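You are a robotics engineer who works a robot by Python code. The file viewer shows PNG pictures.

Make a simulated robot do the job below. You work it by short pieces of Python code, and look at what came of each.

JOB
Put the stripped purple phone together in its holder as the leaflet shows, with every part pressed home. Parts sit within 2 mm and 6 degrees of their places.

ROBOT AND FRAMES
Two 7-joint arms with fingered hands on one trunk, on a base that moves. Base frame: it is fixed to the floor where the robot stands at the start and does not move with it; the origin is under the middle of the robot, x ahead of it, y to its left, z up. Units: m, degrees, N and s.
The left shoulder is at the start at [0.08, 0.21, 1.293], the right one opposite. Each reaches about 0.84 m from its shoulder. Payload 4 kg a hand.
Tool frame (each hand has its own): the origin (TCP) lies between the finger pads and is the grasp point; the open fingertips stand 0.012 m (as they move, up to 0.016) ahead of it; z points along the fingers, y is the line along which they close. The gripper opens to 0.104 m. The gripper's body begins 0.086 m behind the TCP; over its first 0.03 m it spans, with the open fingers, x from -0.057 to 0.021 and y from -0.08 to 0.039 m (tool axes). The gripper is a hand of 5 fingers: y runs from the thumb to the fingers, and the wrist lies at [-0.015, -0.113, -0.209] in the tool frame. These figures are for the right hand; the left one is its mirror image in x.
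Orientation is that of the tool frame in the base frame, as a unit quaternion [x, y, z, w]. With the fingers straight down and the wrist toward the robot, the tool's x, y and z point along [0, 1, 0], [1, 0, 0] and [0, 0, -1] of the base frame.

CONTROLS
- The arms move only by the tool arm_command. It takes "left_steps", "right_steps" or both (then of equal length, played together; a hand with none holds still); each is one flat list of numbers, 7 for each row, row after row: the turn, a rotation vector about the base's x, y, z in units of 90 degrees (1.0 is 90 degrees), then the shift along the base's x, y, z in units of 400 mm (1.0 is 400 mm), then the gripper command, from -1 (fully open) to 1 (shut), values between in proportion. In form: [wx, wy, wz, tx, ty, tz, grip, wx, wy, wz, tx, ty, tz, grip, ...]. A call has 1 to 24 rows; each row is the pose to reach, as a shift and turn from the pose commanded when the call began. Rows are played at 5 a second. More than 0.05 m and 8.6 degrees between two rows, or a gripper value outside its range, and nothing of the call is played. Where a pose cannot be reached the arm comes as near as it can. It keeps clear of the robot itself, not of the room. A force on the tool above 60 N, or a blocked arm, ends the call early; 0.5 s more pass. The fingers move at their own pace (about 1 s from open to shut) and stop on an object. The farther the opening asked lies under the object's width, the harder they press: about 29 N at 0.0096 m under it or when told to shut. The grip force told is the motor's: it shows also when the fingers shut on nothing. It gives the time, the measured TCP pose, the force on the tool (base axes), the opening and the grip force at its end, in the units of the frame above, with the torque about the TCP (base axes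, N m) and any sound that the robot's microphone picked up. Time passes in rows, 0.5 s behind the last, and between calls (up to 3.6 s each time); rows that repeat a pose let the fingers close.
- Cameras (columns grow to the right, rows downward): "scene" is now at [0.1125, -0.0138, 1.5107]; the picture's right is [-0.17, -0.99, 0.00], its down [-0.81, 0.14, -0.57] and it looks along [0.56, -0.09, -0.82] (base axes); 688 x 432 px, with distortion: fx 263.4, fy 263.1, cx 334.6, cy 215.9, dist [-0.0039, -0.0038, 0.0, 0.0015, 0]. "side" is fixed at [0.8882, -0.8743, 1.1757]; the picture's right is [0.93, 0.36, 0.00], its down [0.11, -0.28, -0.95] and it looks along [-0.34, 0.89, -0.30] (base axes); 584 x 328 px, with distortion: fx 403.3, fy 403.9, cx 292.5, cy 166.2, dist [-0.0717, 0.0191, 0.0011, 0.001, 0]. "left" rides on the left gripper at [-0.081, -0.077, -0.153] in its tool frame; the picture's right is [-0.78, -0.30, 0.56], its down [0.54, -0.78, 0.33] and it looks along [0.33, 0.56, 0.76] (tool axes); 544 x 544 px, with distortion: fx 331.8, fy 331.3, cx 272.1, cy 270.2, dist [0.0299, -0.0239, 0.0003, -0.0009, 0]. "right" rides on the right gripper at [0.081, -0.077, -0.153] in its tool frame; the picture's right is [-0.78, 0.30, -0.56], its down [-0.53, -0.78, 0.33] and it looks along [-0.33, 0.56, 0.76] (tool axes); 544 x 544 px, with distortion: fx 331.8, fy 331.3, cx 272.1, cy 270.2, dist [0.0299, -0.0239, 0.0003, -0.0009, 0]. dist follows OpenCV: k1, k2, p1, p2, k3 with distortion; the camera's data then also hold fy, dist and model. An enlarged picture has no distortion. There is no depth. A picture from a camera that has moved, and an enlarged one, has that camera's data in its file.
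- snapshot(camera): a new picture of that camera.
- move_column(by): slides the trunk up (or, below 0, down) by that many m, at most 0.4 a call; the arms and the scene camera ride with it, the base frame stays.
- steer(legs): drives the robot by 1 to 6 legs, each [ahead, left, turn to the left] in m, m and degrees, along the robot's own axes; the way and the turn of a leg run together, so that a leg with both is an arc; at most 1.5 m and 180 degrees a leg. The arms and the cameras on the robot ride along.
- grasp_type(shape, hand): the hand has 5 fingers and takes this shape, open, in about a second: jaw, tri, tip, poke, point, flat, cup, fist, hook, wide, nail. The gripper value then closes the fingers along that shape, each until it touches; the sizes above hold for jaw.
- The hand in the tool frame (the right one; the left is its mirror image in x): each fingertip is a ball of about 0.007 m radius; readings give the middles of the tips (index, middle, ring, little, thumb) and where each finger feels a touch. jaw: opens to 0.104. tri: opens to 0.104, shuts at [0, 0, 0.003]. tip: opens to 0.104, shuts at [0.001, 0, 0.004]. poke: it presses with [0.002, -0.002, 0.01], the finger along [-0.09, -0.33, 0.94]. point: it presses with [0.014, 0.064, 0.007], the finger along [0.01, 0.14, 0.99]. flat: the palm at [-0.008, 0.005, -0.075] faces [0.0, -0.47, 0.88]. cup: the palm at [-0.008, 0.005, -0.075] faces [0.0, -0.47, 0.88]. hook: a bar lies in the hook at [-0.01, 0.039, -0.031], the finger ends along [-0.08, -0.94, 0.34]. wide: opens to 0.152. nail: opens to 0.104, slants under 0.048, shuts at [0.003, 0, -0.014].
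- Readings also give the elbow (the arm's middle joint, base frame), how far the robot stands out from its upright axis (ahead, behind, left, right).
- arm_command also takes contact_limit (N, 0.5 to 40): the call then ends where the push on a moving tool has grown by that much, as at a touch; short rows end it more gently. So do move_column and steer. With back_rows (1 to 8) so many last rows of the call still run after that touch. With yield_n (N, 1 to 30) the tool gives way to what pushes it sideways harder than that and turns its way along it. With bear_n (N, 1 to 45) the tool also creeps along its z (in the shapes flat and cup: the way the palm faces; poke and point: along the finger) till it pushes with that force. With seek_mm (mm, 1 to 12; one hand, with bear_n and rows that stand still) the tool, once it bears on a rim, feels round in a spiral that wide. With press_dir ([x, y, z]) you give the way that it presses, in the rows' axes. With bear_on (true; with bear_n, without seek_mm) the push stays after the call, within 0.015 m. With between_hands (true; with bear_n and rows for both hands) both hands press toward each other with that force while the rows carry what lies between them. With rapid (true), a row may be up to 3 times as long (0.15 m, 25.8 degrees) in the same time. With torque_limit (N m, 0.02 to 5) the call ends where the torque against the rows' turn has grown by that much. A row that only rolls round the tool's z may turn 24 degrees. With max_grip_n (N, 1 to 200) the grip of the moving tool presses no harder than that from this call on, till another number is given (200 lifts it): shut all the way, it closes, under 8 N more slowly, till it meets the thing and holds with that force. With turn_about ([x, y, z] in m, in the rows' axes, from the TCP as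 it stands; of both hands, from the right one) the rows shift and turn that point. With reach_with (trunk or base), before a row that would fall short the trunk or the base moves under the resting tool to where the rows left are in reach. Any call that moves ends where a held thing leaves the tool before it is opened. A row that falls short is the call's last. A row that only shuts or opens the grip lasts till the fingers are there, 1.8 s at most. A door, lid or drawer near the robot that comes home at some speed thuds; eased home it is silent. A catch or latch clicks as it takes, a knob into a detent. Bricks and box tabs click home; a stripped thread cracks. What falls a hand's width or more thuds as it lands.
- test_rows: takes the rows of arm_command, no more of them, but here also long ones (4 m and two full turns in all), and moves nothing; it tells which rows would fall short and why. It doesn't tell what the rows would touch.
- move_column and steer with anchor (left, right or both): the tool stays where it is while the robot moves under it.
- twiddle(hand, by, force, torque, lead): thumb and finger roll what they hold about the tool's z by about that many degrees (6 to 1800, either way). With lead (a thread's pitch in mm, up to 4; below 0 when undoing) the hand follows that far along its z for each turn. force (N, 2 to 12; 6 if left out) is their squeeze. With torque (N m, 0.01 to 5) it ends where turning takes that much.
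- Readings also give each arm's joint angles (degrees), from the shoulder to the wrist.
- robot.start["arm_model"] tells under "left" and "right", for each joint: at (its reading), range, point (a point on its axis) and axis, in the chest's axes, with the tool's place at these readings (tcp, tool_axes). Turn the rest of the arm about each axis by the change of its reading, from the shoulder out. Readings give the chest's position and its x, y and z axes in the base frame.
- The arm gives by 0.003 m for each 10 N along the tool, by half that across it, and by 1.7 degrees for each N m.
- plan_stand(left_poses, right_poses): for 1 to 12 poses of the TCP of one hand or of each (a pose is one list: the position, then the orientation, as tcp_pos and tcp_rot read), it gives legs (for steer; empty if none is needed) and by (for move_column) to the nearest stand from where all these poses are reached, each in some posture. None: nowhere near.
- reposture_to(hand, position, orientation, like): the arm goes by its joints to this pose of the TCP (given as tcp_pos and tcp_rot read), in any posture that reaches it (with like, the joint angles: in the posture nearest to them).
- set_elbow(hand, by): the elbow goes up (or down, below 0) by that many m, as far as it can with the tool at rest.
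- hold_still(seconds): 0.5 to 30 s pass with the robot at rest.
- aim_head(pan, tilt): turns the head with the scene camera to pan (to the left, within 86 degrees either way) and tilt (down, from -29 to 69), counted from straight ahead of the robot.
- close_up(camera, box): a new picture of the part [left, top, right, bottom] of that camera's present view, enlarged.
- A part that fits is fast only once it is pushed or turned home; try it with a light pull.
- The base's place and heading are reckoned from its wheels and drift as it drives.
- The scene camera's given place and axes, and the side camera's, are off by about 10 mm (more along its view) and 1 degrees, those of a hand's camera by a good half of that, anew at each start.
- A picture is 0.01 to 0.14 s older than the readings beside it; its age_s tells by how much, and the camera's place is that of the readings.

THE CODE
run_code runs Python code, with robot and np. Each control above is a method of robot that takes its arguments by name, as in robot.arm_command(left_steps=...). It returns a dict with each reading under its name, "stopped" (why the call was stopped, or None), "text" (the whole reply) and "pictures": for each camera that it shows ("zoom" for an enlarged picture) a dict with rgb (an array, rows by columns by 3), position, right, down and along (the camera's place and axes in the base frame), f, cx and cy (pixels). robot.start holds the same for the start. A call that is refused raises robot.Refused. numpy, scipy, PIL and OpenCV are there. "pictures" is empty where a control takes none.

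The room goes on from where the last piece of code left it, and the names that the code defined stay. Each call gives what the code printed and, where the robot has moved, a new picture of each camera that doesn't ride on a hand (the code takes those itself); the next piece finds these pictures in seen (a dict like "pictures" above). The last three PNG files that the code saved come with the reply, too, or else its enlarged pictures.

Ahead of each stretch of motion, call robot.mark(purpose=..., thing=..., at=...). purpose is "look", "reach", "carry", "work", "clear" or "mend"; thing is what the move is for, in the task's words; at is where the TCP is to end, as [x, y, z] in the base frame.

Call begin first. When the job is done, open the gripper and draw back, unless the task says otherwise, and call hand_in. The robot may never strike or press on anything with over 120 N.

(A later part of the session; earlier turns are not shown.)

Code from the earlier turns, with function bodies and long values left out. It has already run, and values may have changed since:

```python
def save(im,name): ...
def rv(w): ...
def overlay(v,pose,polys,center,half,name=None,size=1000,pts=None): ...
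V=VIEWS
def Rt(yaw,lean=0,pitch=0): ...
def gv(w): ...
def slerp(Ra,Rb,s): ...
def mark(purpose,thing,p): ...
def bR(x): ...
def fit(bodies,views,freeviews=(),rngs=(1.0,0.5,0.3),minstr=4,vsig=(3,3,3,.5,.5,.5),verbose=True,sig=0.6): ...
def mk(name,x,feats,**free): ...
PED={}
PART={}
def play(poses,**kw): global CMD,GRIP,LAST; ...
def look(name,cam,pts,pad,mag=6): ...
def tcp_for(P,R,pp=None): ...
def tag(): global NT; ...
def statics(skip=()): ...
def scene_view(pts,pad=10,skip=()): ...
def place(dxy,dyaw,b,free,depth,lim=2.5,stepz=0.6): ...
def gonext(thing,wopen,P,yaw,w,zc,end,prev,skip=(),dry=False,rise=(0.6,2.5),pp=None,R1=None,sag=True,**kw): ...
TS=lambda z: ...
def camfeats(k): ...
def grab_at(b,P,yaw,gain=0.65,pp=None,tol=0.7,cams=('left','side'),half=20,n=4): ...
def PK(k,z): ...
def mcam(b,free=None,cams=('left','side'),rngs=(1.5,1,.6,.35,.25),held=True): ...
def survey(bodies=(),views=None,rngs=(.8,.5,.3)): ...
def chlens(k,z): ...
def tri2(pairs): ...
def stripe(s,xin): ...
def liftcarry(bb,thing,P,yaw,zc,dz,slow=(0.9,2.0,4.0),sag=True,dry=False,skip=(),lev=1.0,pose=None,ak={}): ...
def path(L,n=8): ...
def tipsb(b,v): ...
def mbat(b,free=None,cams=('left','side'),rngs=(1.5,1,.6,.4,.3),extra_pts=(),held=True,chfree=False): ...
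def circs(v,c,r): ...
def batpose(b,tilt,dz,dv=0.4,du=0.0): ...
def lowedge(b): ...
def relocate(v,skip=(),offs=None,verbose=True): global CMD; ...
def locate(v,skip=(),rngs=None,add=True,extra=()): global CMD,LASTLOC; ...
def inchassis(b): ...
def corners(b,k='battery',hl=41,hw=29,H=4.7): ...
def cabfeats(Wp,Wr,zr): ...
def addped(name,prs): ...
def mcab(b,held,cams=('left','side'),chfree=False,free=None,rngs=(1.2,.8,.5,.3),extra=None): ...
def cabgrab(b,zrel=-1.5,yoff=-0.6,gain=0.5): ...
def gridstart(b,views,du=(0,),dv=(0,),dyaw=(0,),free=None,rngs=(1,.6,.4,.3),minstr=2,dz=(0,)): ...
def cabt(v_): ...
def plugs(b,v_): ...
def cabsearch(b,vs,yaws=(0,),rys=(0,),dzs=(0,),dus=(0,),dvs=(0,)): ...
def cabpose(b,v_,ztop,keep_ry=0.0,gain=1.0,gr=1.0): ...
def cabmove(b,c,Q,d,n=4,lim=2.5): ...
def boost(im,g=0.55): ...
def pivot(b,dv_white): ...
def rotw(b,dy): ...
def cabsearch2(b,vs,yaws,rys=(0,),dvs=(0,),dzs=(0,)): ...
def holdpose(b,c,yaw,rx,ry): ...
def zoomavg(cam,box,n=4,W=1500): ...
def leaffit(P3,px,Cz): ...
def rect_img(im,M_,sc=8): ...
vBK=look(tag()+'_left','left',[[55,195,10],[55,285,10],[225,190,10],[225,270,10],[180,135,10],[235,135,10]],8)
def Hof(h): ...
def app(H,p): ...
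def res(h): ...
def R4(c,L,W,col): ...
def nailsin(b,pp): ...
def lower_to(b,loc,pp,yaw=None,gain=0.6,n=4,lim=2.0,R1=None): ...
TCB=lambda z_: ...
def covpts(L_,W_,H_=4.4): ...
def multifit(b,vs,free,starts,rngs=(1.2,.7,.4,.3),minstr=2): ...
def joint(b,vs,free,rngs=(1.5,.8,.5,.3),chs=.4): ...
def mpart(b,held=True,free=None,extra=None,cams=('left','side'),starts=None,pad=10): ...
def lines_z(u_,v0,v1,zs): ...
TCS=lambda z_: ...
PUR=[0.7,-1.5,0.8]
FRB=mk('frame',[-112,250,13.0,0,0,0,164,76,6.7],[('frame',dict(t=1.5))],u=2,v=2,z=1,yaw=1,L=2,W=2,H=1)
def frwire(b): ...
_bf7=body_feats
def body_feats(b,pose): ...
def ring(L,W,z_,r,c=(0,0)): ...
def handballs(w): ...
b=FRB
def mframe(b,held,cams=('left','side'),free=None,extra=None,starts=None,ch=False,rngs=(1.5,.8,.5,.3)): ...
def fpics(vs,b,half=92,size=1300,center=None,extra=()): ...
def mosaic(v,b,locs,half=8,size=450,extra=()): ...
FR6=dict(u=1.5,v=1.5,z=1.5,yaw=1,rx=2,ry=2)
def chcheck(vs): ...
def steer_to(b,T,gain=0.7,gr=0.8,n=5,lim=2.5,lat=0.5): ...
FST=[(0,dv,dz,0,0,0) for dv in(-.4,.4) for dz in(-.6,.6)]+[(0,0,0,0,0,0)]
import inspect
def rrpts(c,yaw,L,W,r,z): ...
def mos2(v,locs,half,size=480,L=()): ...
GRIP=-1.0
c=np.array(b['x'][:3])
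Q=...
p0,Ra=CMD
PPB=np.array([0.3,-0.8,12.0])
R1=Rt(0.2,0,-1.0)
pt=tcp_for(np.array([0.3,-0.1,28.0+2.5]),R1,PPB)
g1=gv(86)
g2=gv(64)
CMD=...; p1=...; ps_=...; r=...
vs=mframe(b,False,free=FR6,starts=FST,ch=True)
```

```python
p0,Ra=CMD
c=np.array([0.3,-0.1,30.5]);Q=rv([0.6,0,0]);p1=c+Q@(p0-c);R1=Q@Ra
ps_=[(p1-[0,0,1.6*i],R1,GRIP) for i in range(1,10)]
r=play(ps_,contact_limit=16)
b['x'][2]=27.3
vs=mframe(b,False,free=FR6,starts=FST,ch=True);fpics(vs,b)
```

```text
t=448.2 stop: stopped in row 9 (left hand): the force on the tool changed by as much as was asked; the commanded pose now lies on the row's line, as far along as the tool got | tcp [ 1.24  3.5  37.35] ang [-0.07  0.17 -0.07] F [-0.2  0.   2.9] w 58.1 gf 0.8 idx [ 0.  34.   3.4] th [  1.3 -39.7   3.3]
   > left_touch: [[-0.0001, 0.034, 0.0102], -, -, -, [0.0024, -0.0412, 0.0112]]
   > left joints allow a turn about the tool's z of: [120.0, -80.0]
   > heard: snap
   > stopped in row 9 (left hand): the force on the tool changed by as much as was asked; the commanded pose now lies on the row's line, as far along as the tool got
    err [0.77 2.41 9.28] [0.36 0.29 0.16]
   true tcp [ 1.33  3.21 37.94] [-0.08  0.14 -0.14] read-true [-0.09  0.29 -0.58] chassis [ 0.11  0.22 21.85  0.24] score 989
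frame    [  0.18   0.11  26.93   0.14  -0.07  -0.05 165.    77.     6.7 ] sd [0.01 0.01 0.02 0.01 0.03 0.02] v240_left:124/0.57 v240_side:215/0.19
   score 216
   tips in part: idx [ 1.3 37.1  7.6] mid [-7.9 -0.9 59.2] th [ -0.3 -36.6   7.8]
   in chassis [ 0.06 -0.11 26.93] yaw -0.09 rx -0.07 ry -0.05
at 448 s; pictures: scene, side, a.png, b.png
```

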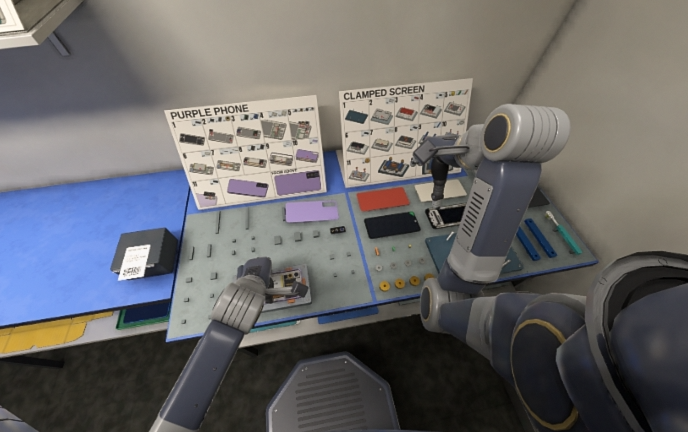

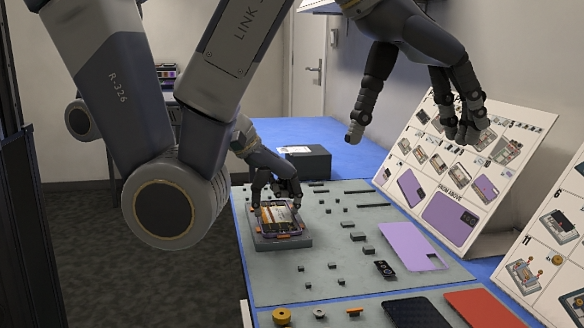

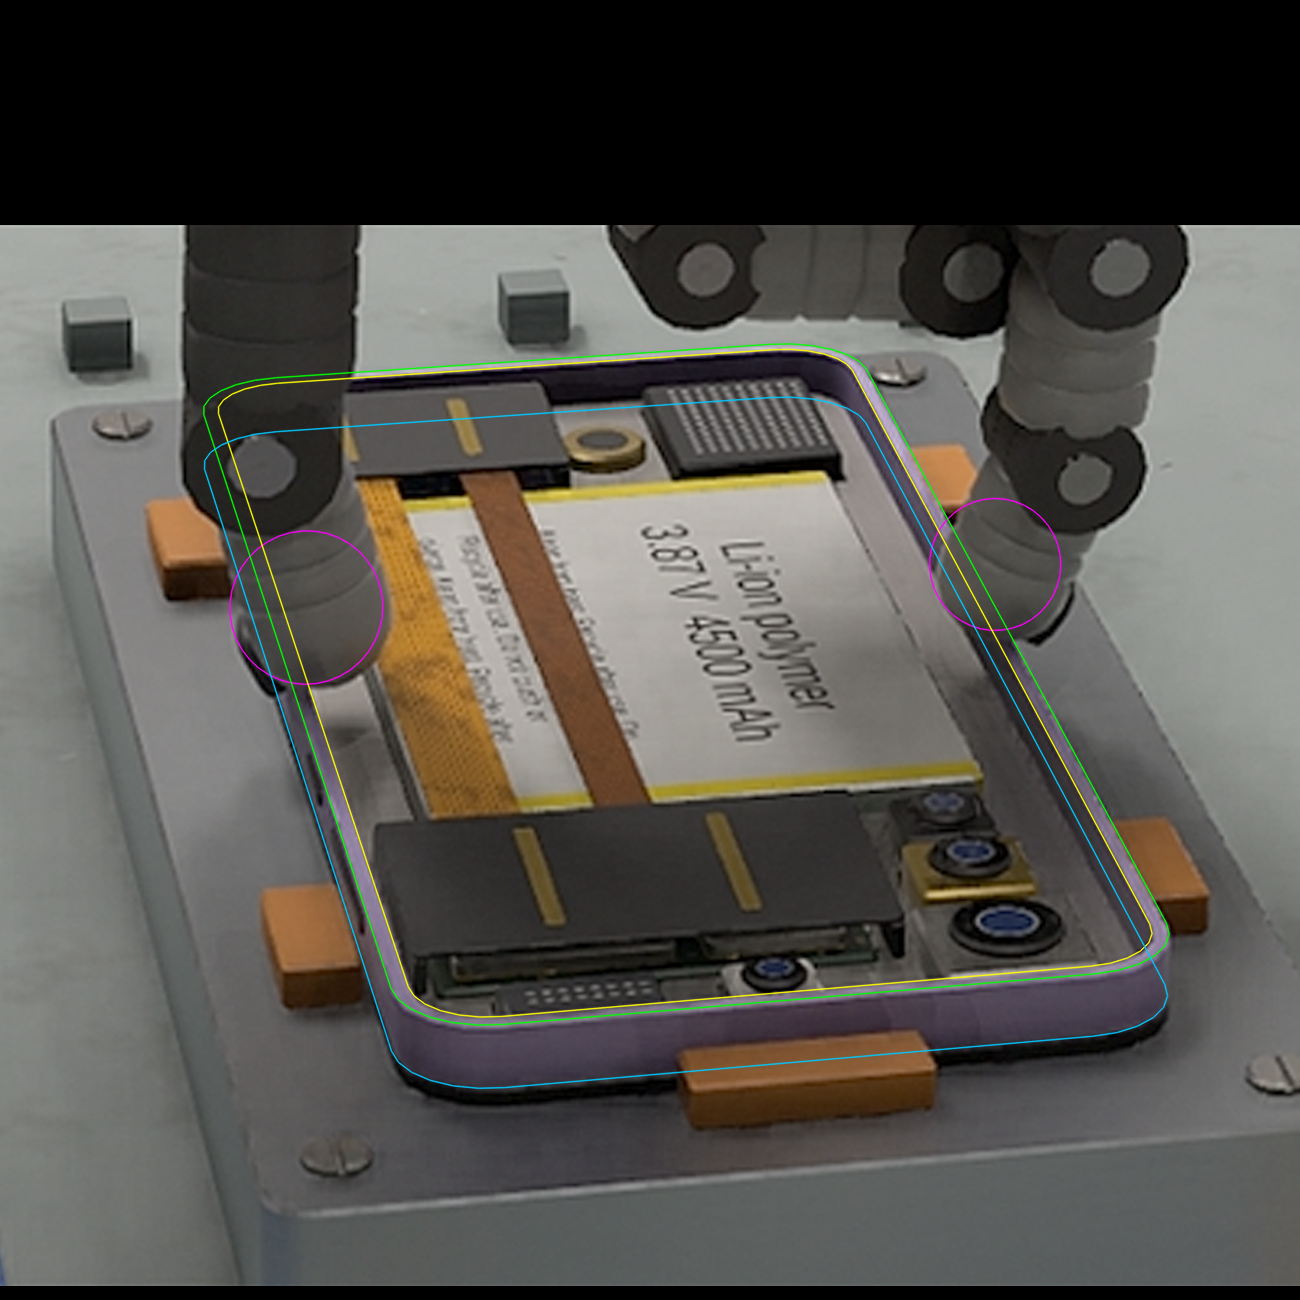

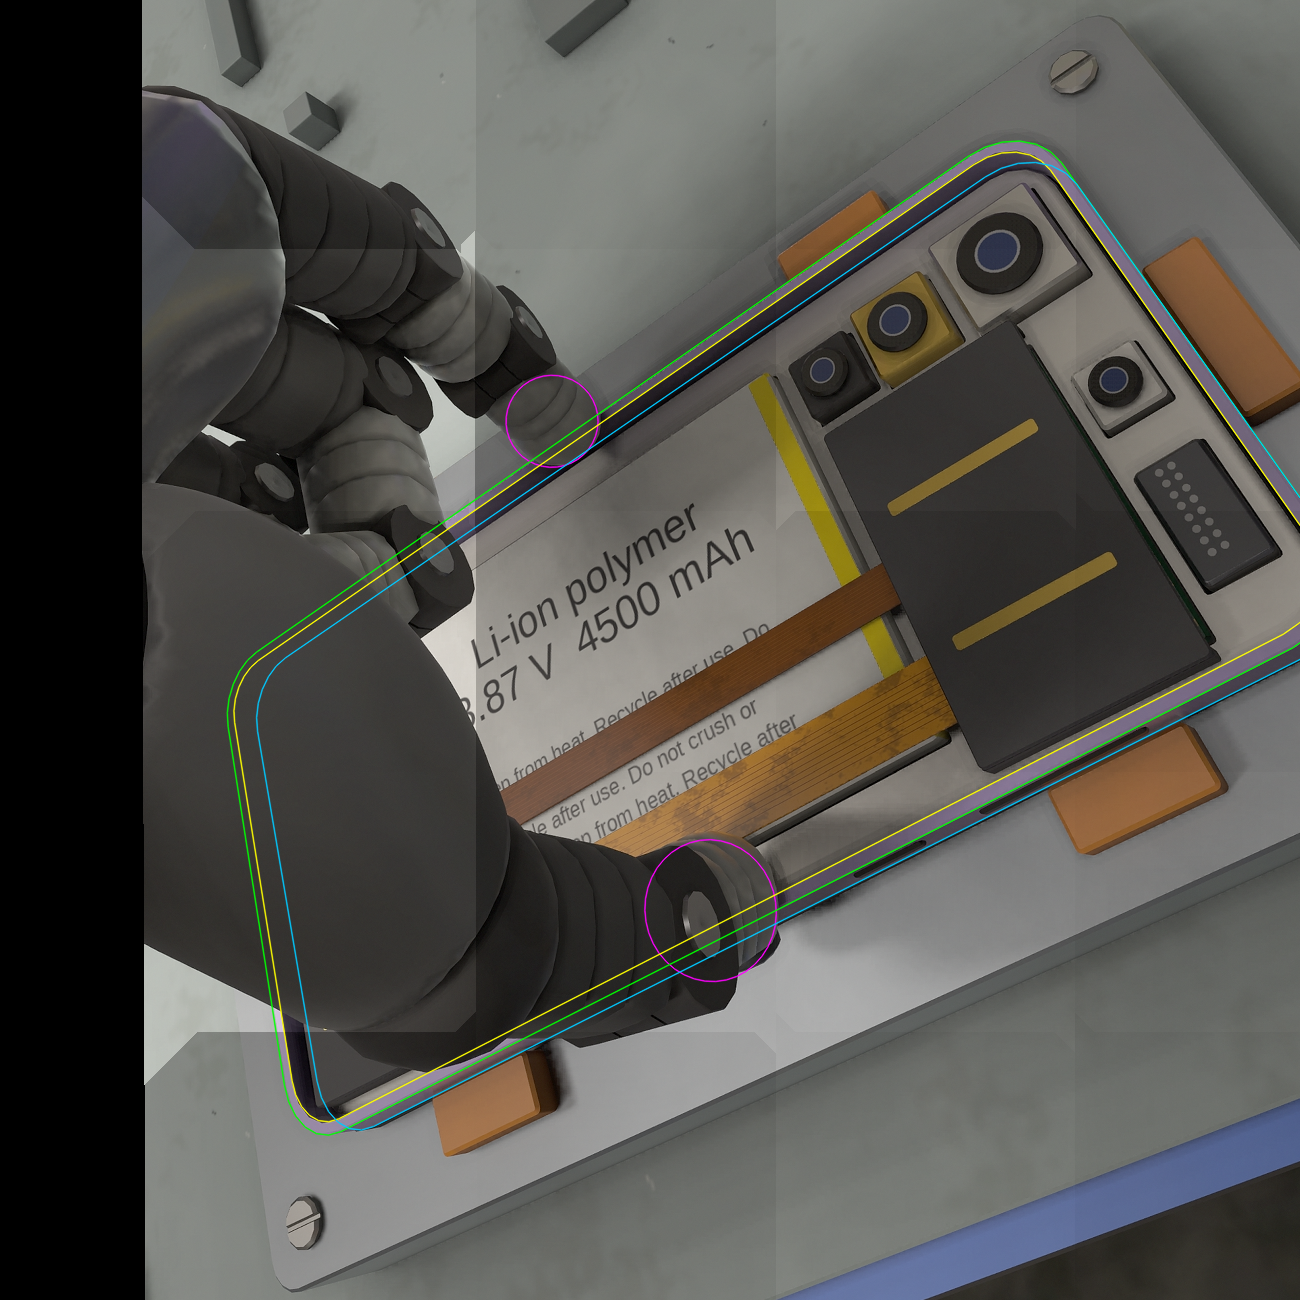

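```python
chcheck(vs)
ks=[k for k in V if k.endswith('_side')][-18:];print(ks)
va=V['v225_side'];vb=vs[1]
def wires():
    L=[]
    for k in('speaker','motor','ear','cam1','cam2','cam3','front','battery'):
        x=PART[k]['x'];P=np.array([[1,1,0],[-1,1,0],[-1,-1,0],[1,-1,0],[1,1,0]])*[x[6]/2,x[7]/2,0]@rv([0,0,x[3]]).T+x[:3];L.append((P,(0,255,0)))
    return L
ims=[]
for c_ in([-62,14,24],[58,14,25]):
    ims.append(np.hstack([overlay(v_,v_['pose'],wires(),c_,26,size=750) for v_ in(va,vb)]))
save(np.vstack(ims),'a.png')
overlay(vs[0],vs[0]['pose'],wires(),[55,0,25],45,'b.png',1200)
```

```text
rim left [ 0.05  0.13 21.85  0.3 ] 107 0.16 | rim side [-0.54  0.11 21.85  0.27] 117 0.22 | 
lens left [ 0.13  0.14 21.85  0.24] 258 0.71 | lens side [ 0.33  0.15 21.85  0.24] 130 0.37 | 
bat left [ 0.15  0.22 21.85  0.24] 29 0.09 | bat side [ 0.3   0.22 21.85  0.24] 59 0.57 | 
rib left [ 0.11  0.24 21.85  0.3 ] 103 0.24 | rib side [ 0.11  0.26 21.85  0.34] 139 0.19 | 
covB left [ 0.18  0.42 21.85  0.24] 106 0.98 | covB side [ 0.29  0.43 21.85  0.24] 106 0.28 | 
covS left [ 0.13 -0.1  21.85  0.24] 4 0.05 | covS side [ 0.45 -0.15 21.85  0.24] 57 0.21 | 
['v223_side', 'v224_side', 'v225_side', 'v226_side', 'v227_side', 'v228_side', 'v229_side', 'v230_side', 'v231_side', 'v232_side', 'v233_side', 'v234_side', 'v235_side', 'v236_side', 'v237_side', 'v238_side', 'v239_side', 'v240_side']
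at 448 s; pictures: a.png, b.png
```

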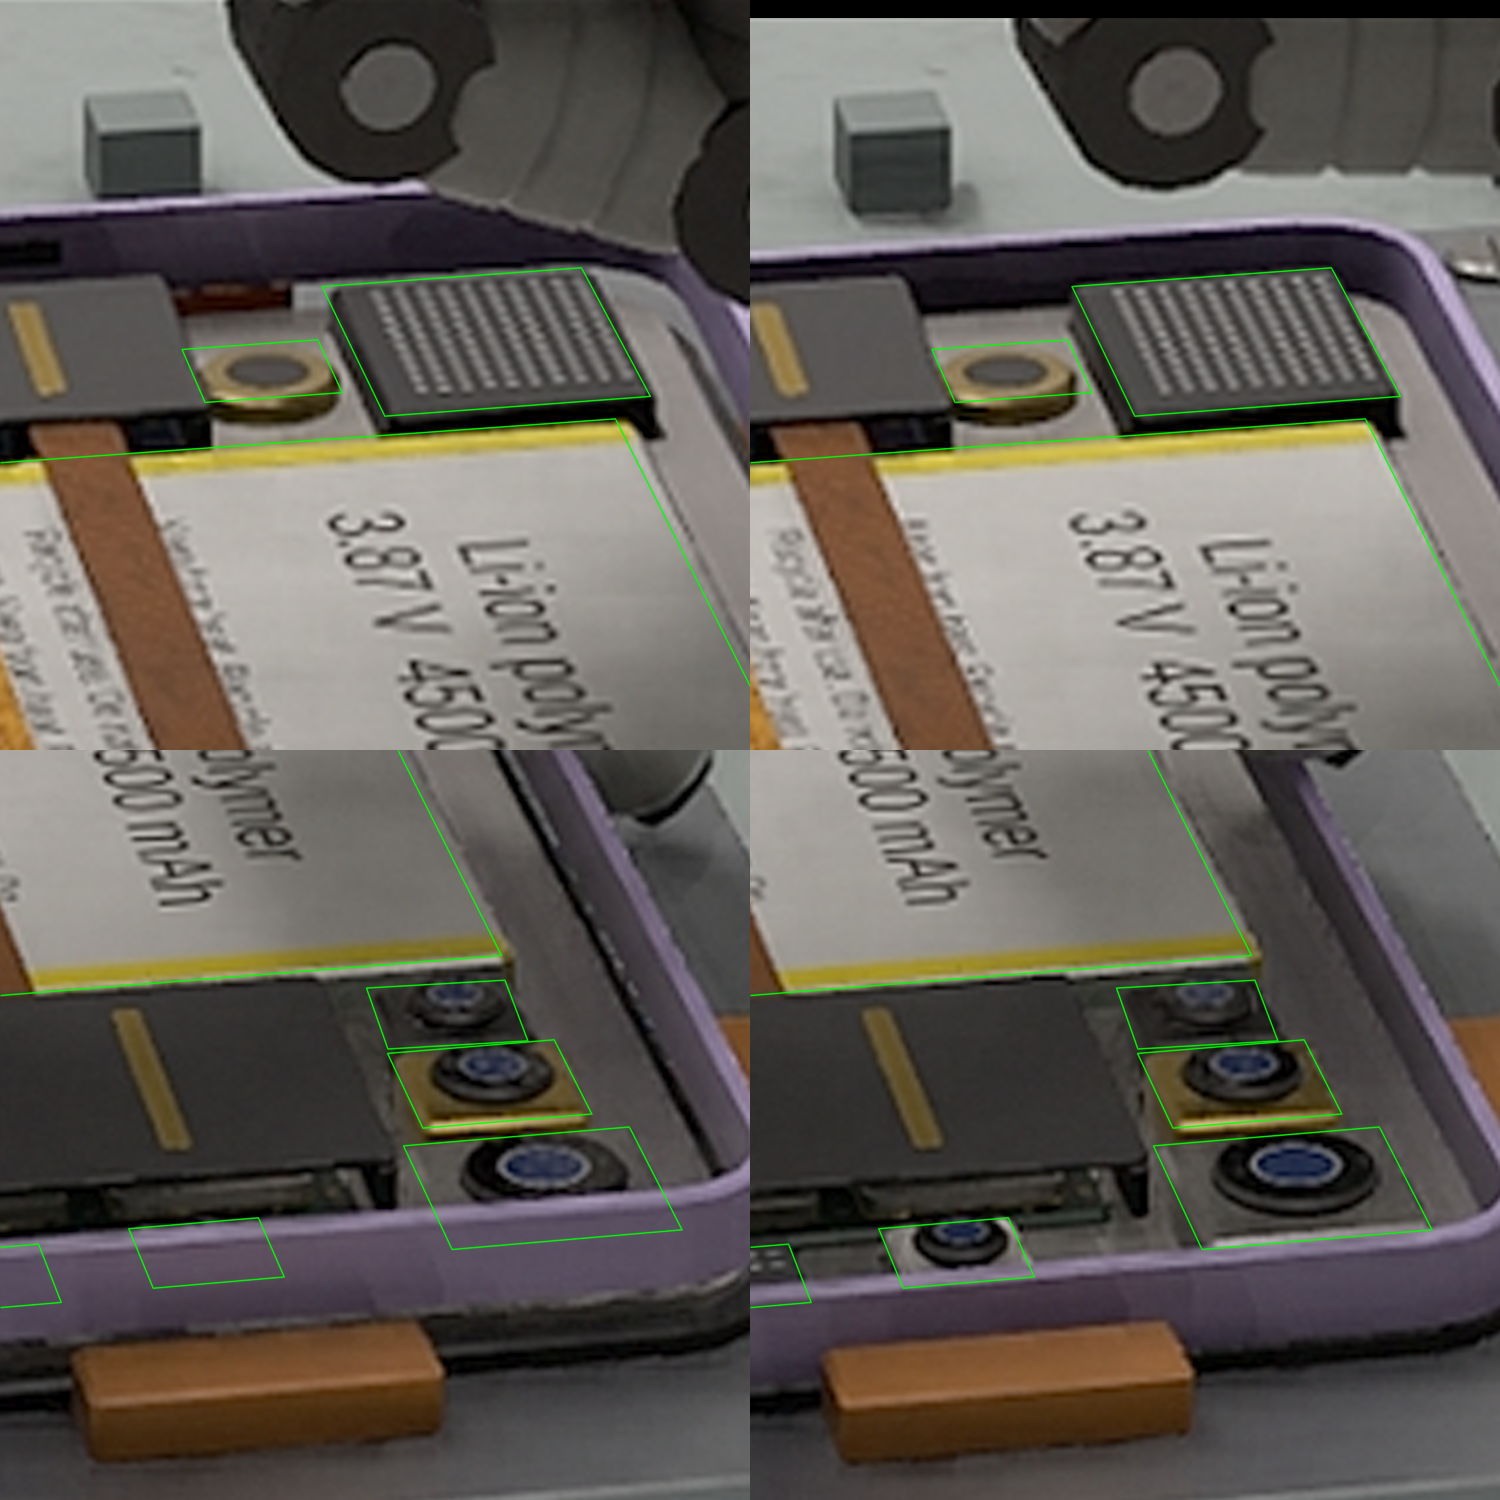

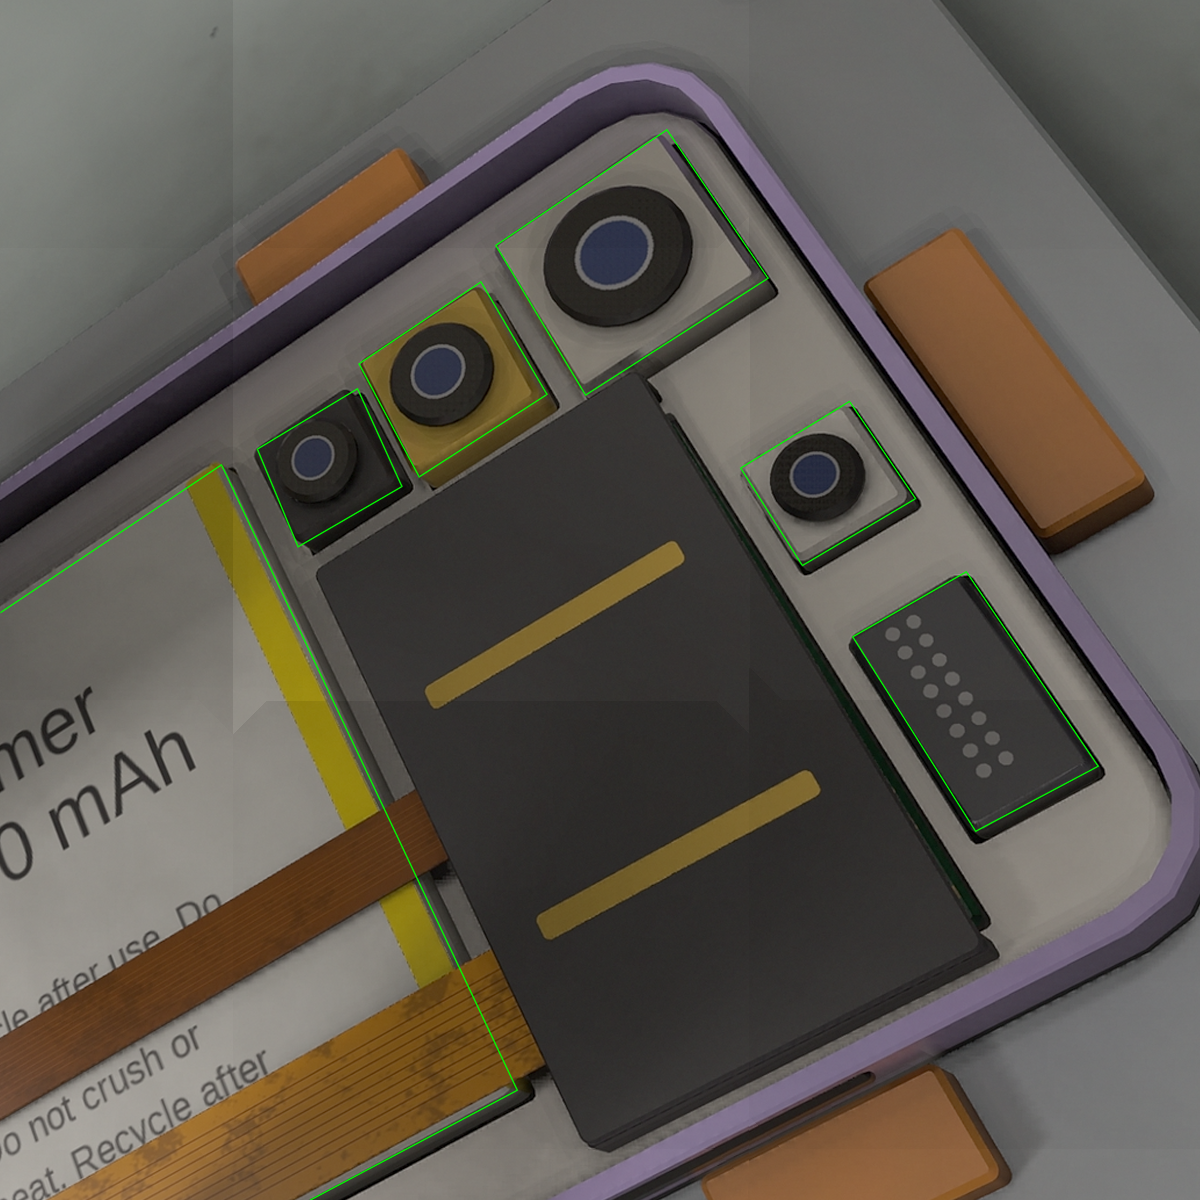

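```python
print({k:np.round(p['x'],1).tolist() for k,p in PED.items()})
print(FRB['feats'])
P8=[[u,v_,z] for u in(40,240) for v_ in(130,300) for z in(0,12)]
vsd=look(tag()+'_side','side',P8,8)
vsc=scene_view(P8,8)
overlay(vsd,vsd['pose'],[],[140,225,10],85,'a.png',1400)
overlay(vsc,vsc['pose'],[],[140,215,10],110,'b.png',1400)
overlay(vBK,vBK['pose'],[],[140,225,10],100,'c.png',1400)
```

```text
{'pA': [-224.6, 150.1, 6.3, 0.0, 0.0, 0.0, 7.7, 40.5, 7.0], 'pB': [-175.5, 150.1, 6.4, 0.0, 0.0, 0.0, 7.8, 40.5, 7.0], 'pC': [-104.8, 170.0, 9.2, 0.0, 0.0, 0.0, 7.9, 7.9, 9.0], 'pD': [-104.8, 131.0, 9.2, 0.0, 0.0, 0.0, 7.9, 9.0, 9.0], 'pE': [-48.8, 170.0, 9.2, 0.0, 0.0, 0.0, 7.9, 8.0, 9.0], 'pF': [-48.8, 130.0, 9.3, 0.0, 0.0, 0.0, 7.9, 11.0, 9.0], 'pG': [23.0, 150.0, 6.5, 0.0, 0.0, 0.0, 17.9, 26.3, 7.0], 'pH': [-222.0, 68.0, 6.5, 0.0, 0.0, 0.0, 14.2, 11.1, 7.0], 'pI': [-157.1, 67.9, 6.6, 0.0, 0.0, 0.0, 14.1, 18.4, 7.0], 'pJ': [-222.1, 13.0, 6.5, 0.0, 0.0, 0.0, 10.5, 8.2, 7.0], 'pK': [222.8, 68.0, 6.6, 0.0, 0.0, 0.0, 9.5, 9.6, 7.0], 'pL': [48.0, 242.1, 7.7, 0.0, 0.0, 0.0, 7.9, 49.9, 7.0], 'pM': [172.9, 13.0, 6.8, 0.0, 0.0, 0.0, 7.6, 9.6, 7.0], 'pN': [172.9, 68.0, 6.7, 0.0, 0.0, 0.0, 10.4, 13.2, 7.0], 'pO': [222.9, 13.0, 6.8, 0.0, 0.0, 0.0, 7.7, 8.0, 7.0], 'barL': [-157.1, 247.9, 6.3, 0.0, 0.0, 0.0, 7.9, 83.5, 6.3], 'barR': [-67.1, 247.8, 6.3, 0.0, 0.0, 0.0, 7.9, 83.5, 6.3]}
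[('frame', {'t': 1.68, 'bev': 0.08})]
view v242_scene [-0.49 -0.81 -0.17 -0.06  0.07 -0.11] sd [0.72 0.6  0.5  0.05 0.05 0.02] inl 191/192 med 0.08
at 448 s; pictures: a.png, b.png, c.png
```

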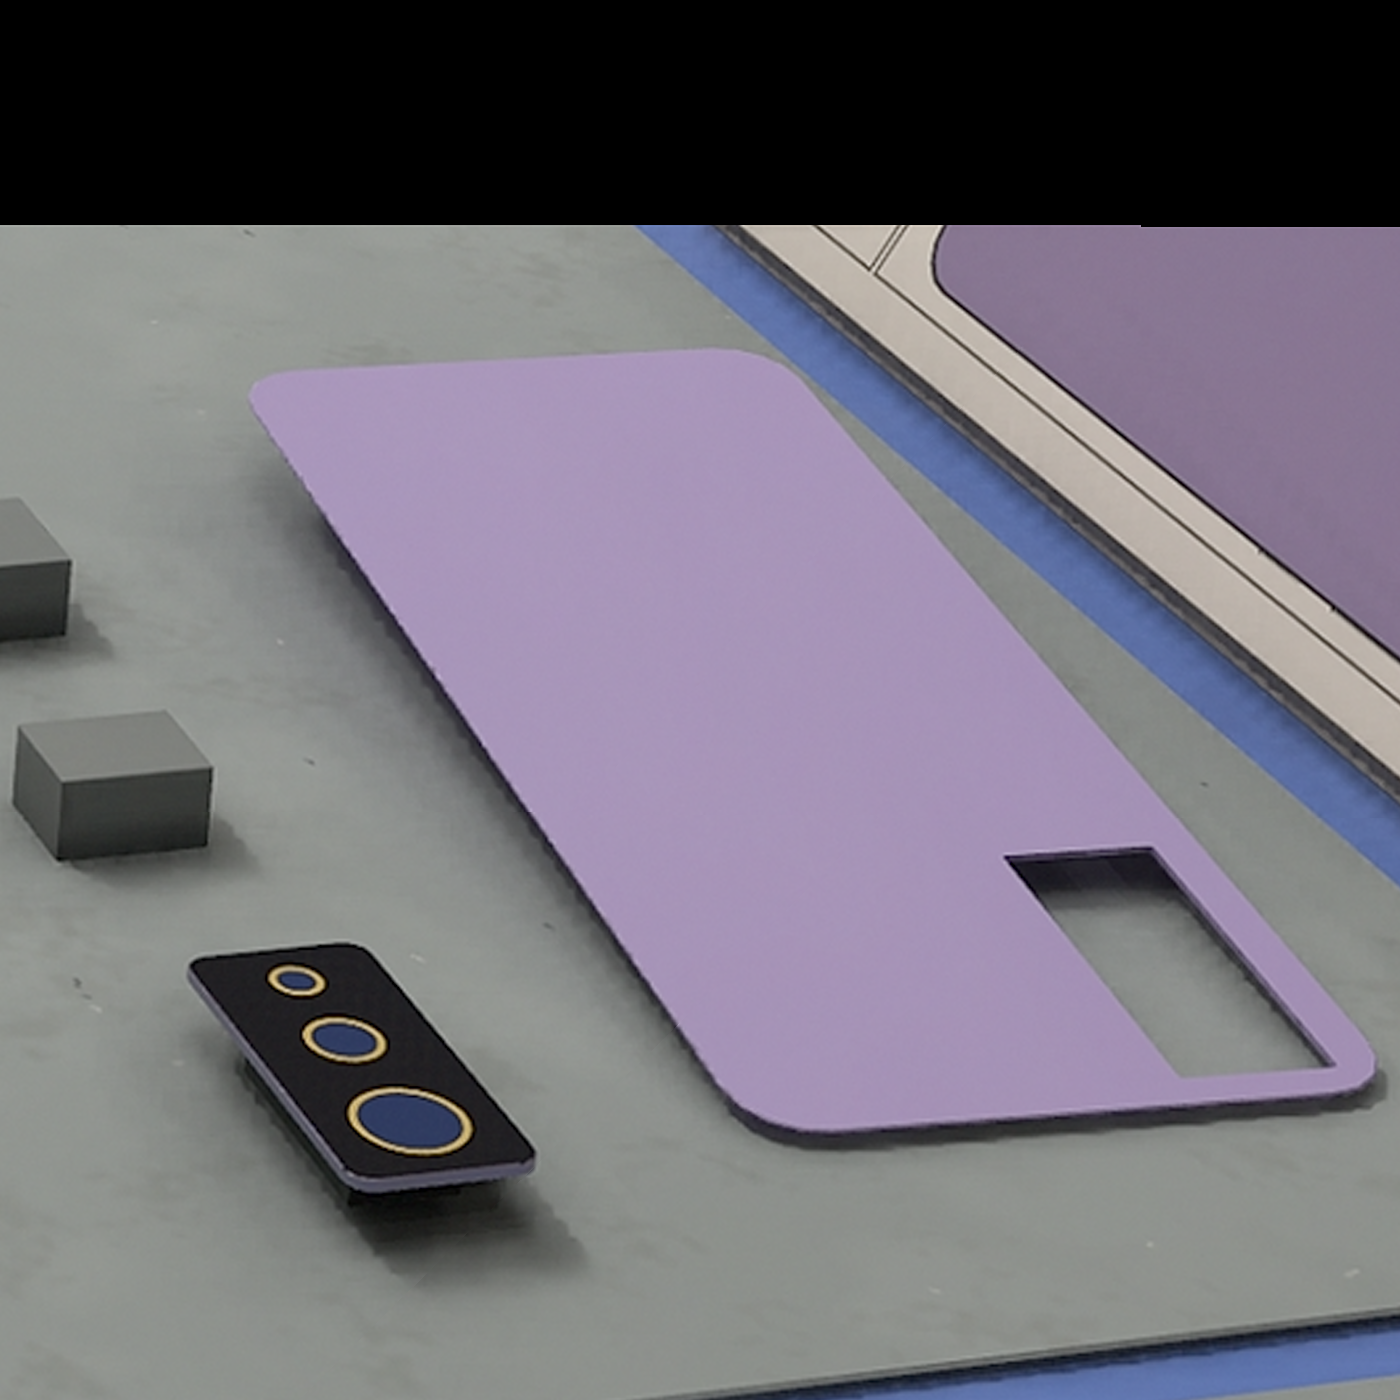

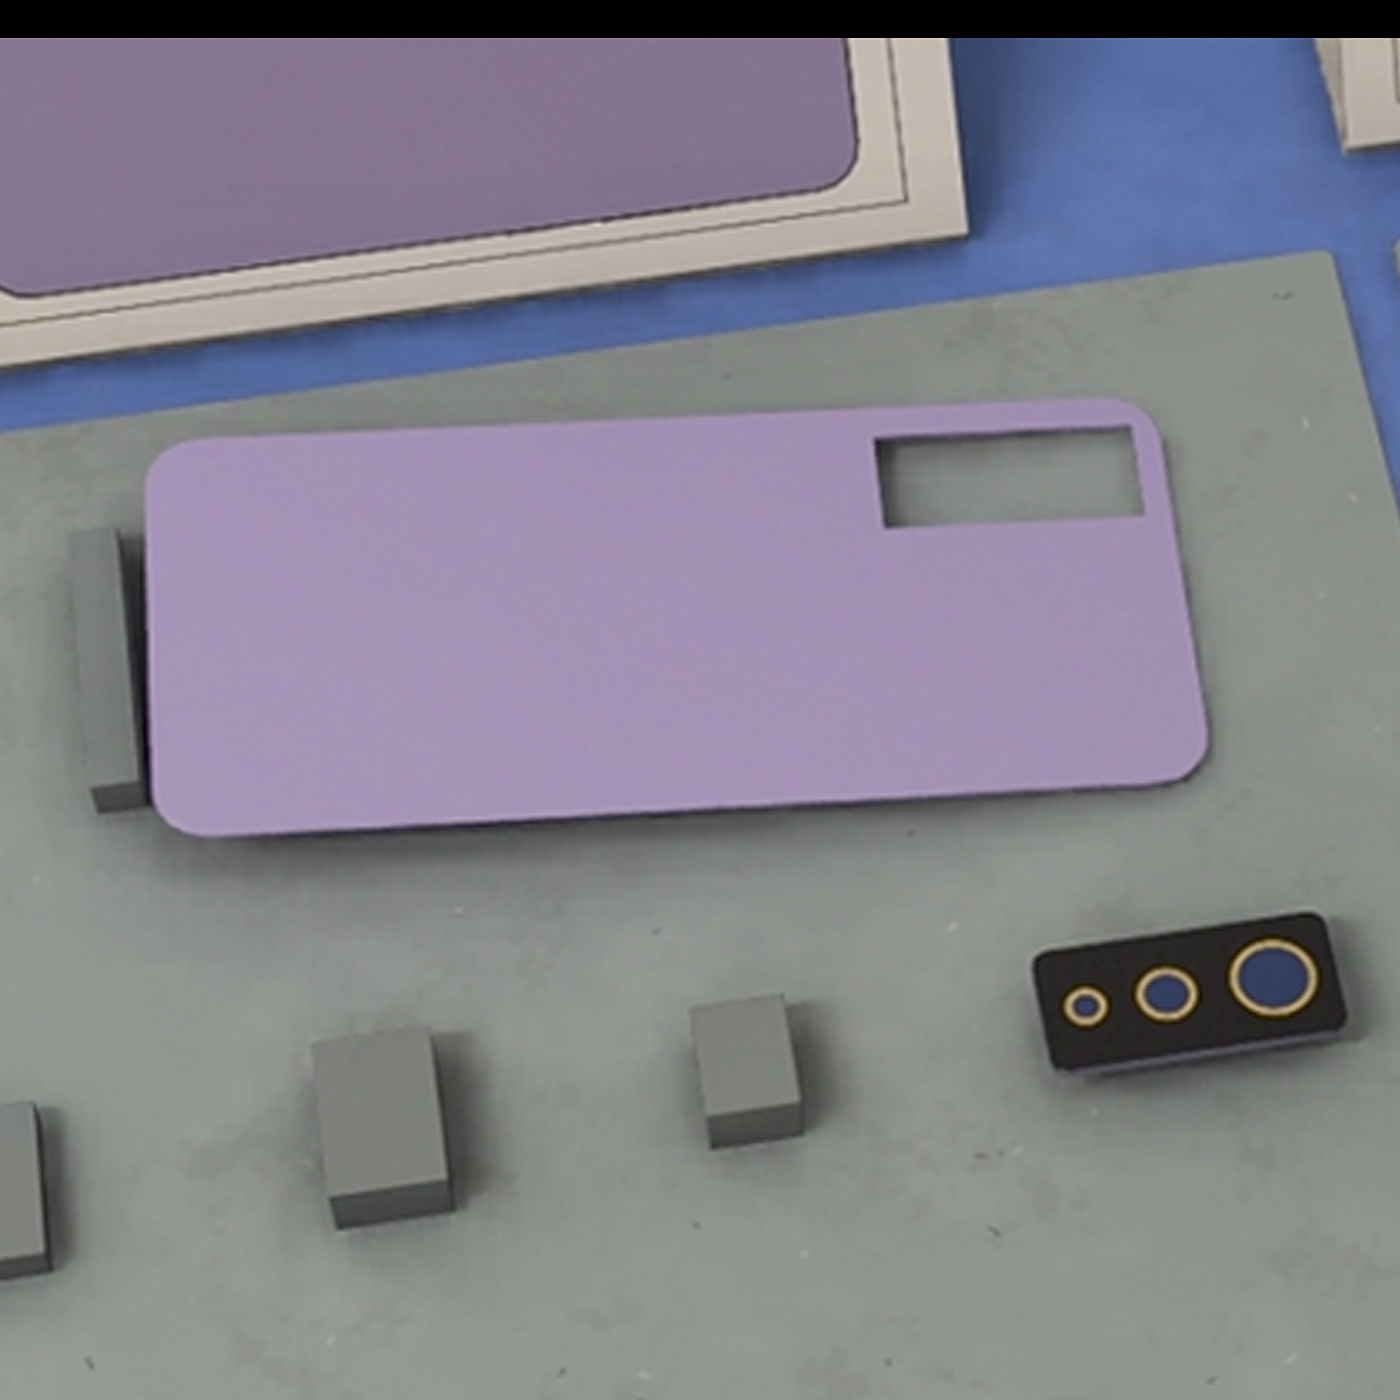

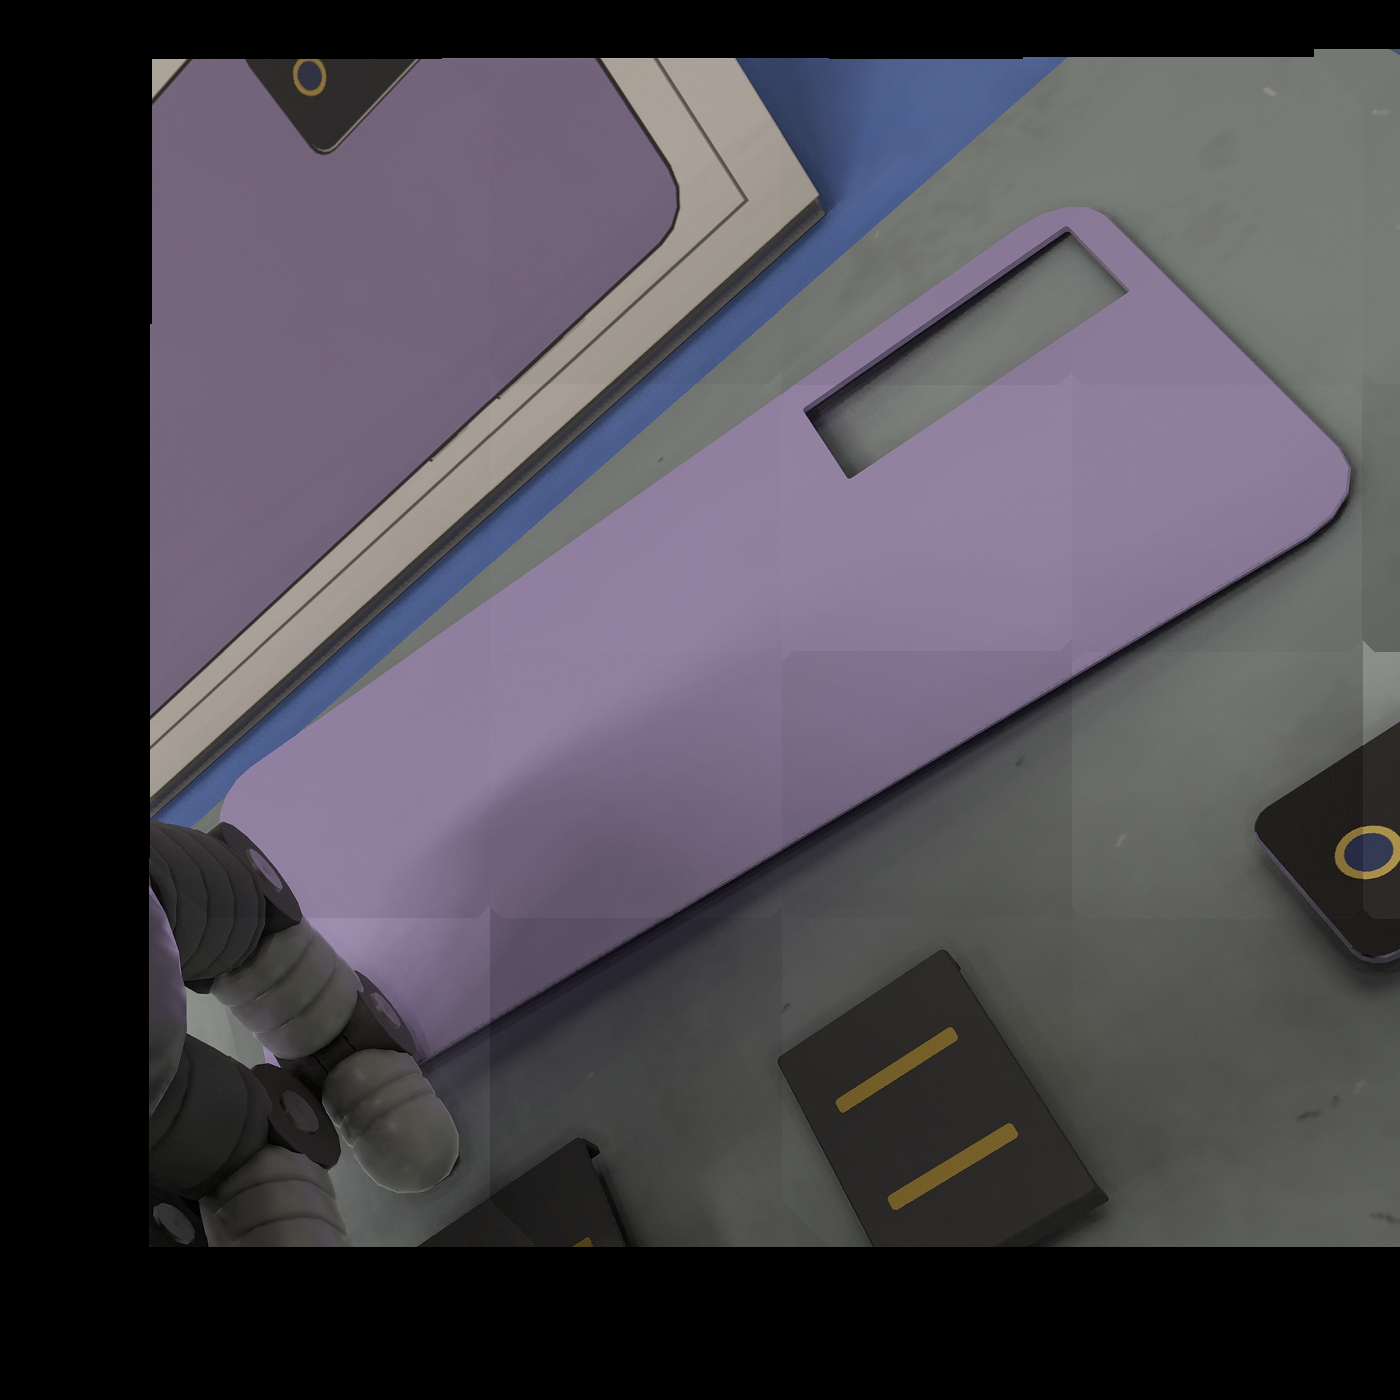

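```python
cs=[((1004,857),(884,528),(850,478)),((1153,847),(874,438),(803,410)),((1336,1065),(1131,425),(1067,226)),((1180,1078),(1145,515),(1129,291))]
Hc=[]
for a,c,d in cs:
    X,e=tri2([(vsd,a),(vsc,c),(vBK,d)]);X2,e2=tri2([(vsd,a),(vsc,c)]);print(np.round(X,2),np.round(e,2),np.round(X2,2),np.round(e2,2));Hc.append(X2)
Hc=np.array(Hc);print(np.linalg.norm(Hc-np.roll(Hc,1,0),axis=1))
src=inspect.getsource(fit);print(src)
```

```text
[173.93 246.53   5.18] [0.21 0.11 0.12] [173.9  246.58   5.22] [0.15 0.15]
[174.9  265.18   4.93] [0.39 0.28 0.23] [175.08 265.1    5.14] [0.3 0.3]
[217.39 262.62   1.76] [0.29 0.1  0.2 ] [217.42 262.64   1.89] [0.19 0.19]
[216.36 244.08   1.77] [0.14 0.05 0.1 ] [216.39 244.08   1.85] [0.09 0.09]
[42.7019 18.5605 42.5367 18.5843]
at 448 s; pictures: none, as the robot has not moved
```

```python
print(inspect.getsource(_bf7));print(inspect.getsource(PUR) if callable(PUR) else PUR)
addped('restCB',[((0,0),(0,0))]) if False else None
for nm,x0 in(('restCB',[83,150,10.6,0,0,0,18,28,10.6]),('restCS',[138,150,10.6,0,0,0,14,21,10.6])):
    p_=mk(nm,x0,[('top',{})],u=1,v=1,z=1,L=1,W=1);fit([p_],[vsd,vsc],rngs=(1.2,.8,.5,.3),minstr=2);p_['free']={};PED[nm]=p_
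fit(statics(),[vsc],[vsc],rngs=(0.6,0.4),minstr=3,sig=.6,vsig=(1,1,1,.1,.1,.1))
R0=bR([0,0,0,-3.3,0,4.4]);c0=Hc.mean(0)-R0@[56.5,23,0]
BK=mk('back',list(c0)+[-3.3,0,4.4,165,77,1.0],[('slab',dict(bev=0.05))],u=1,v=1,z=1,yaw=1,rx=1,ry=1,L=1,W=1,H=.5)
print(np.round(c0,1))
fit([BK],[vsd,vsc,vBK],rngs=(2,1.2,.7,.4,.3),minstr=2)
x=np.array(BK['x']);print(np.round((Hc-x[:3])@bR(x),2))
overlay(vsd,vsd['pose'],frwire(BK),[140,235,7],70,'a.png',1400)
overlay(vsc,vsc['pose'],frwire(BK),[140,235,7],95,'b.png',1400)
overlay(vBK,vBK['pose'],frwire(BK),[150,235,7],85,'c.png',1400)
```

```text
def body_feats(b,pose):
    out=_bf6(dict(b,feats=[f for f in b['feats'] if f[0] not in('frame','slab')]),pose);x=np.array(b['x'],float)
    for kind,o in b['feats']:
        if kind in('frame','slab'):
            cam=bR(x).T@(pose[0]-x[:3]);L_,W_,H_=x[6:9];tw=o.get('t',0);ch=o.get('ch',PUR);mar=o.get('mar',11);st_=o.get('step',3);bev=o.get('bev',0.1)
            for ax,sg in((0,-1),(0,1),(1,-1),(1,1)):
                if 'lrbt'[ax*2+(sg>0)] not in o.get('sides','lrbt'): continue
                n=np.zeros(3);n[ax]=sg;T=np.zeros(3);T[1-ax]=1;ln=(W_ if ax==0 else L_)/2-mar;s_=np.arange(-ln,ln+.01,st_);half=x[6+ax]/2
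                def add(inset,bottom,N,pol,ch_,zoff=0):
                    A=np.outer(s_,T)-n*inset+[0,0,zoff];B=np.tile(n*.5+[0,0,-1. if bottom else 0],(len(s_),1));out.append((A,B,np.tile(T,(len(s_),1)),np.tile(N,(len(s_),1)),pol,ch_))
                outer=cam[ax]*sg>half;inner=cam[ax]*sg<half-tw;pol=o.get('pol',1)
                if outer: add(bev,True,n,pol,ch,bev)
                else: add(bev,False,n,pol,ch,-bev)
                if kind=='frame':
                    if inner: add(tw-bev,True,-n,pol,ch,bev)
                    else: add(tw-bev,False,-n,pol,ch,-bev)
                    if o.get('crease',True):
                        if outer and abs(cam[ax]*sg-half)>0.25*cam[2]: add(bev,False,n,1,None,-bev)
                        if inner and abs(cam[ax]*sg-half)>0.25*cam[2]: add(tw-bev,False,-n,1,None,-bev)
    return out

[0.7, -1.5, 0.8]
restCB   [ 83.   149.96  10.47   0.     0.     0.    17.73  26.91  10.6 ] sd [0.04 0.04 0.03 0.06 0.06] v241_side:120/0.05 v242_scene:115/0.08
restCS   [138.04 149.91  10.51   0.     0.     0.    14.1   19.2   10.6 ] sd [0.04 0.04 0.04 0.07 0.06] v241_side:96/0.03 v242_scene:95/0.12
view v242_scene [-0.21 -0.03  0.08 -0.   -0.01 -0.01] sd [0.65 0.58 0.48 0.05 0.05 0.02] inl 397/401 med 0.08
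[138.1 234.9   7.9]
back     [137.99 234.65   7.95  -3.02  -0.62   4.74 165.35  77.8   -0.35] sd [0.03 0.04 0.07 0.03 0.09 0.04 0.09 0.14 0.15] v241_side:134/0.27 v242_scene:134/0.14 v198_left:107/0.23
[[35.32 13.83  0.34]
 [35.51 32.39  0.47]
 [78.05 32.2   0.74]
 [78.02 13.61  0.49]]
at 448 s; pictures: a.png, b.png, c.png
```

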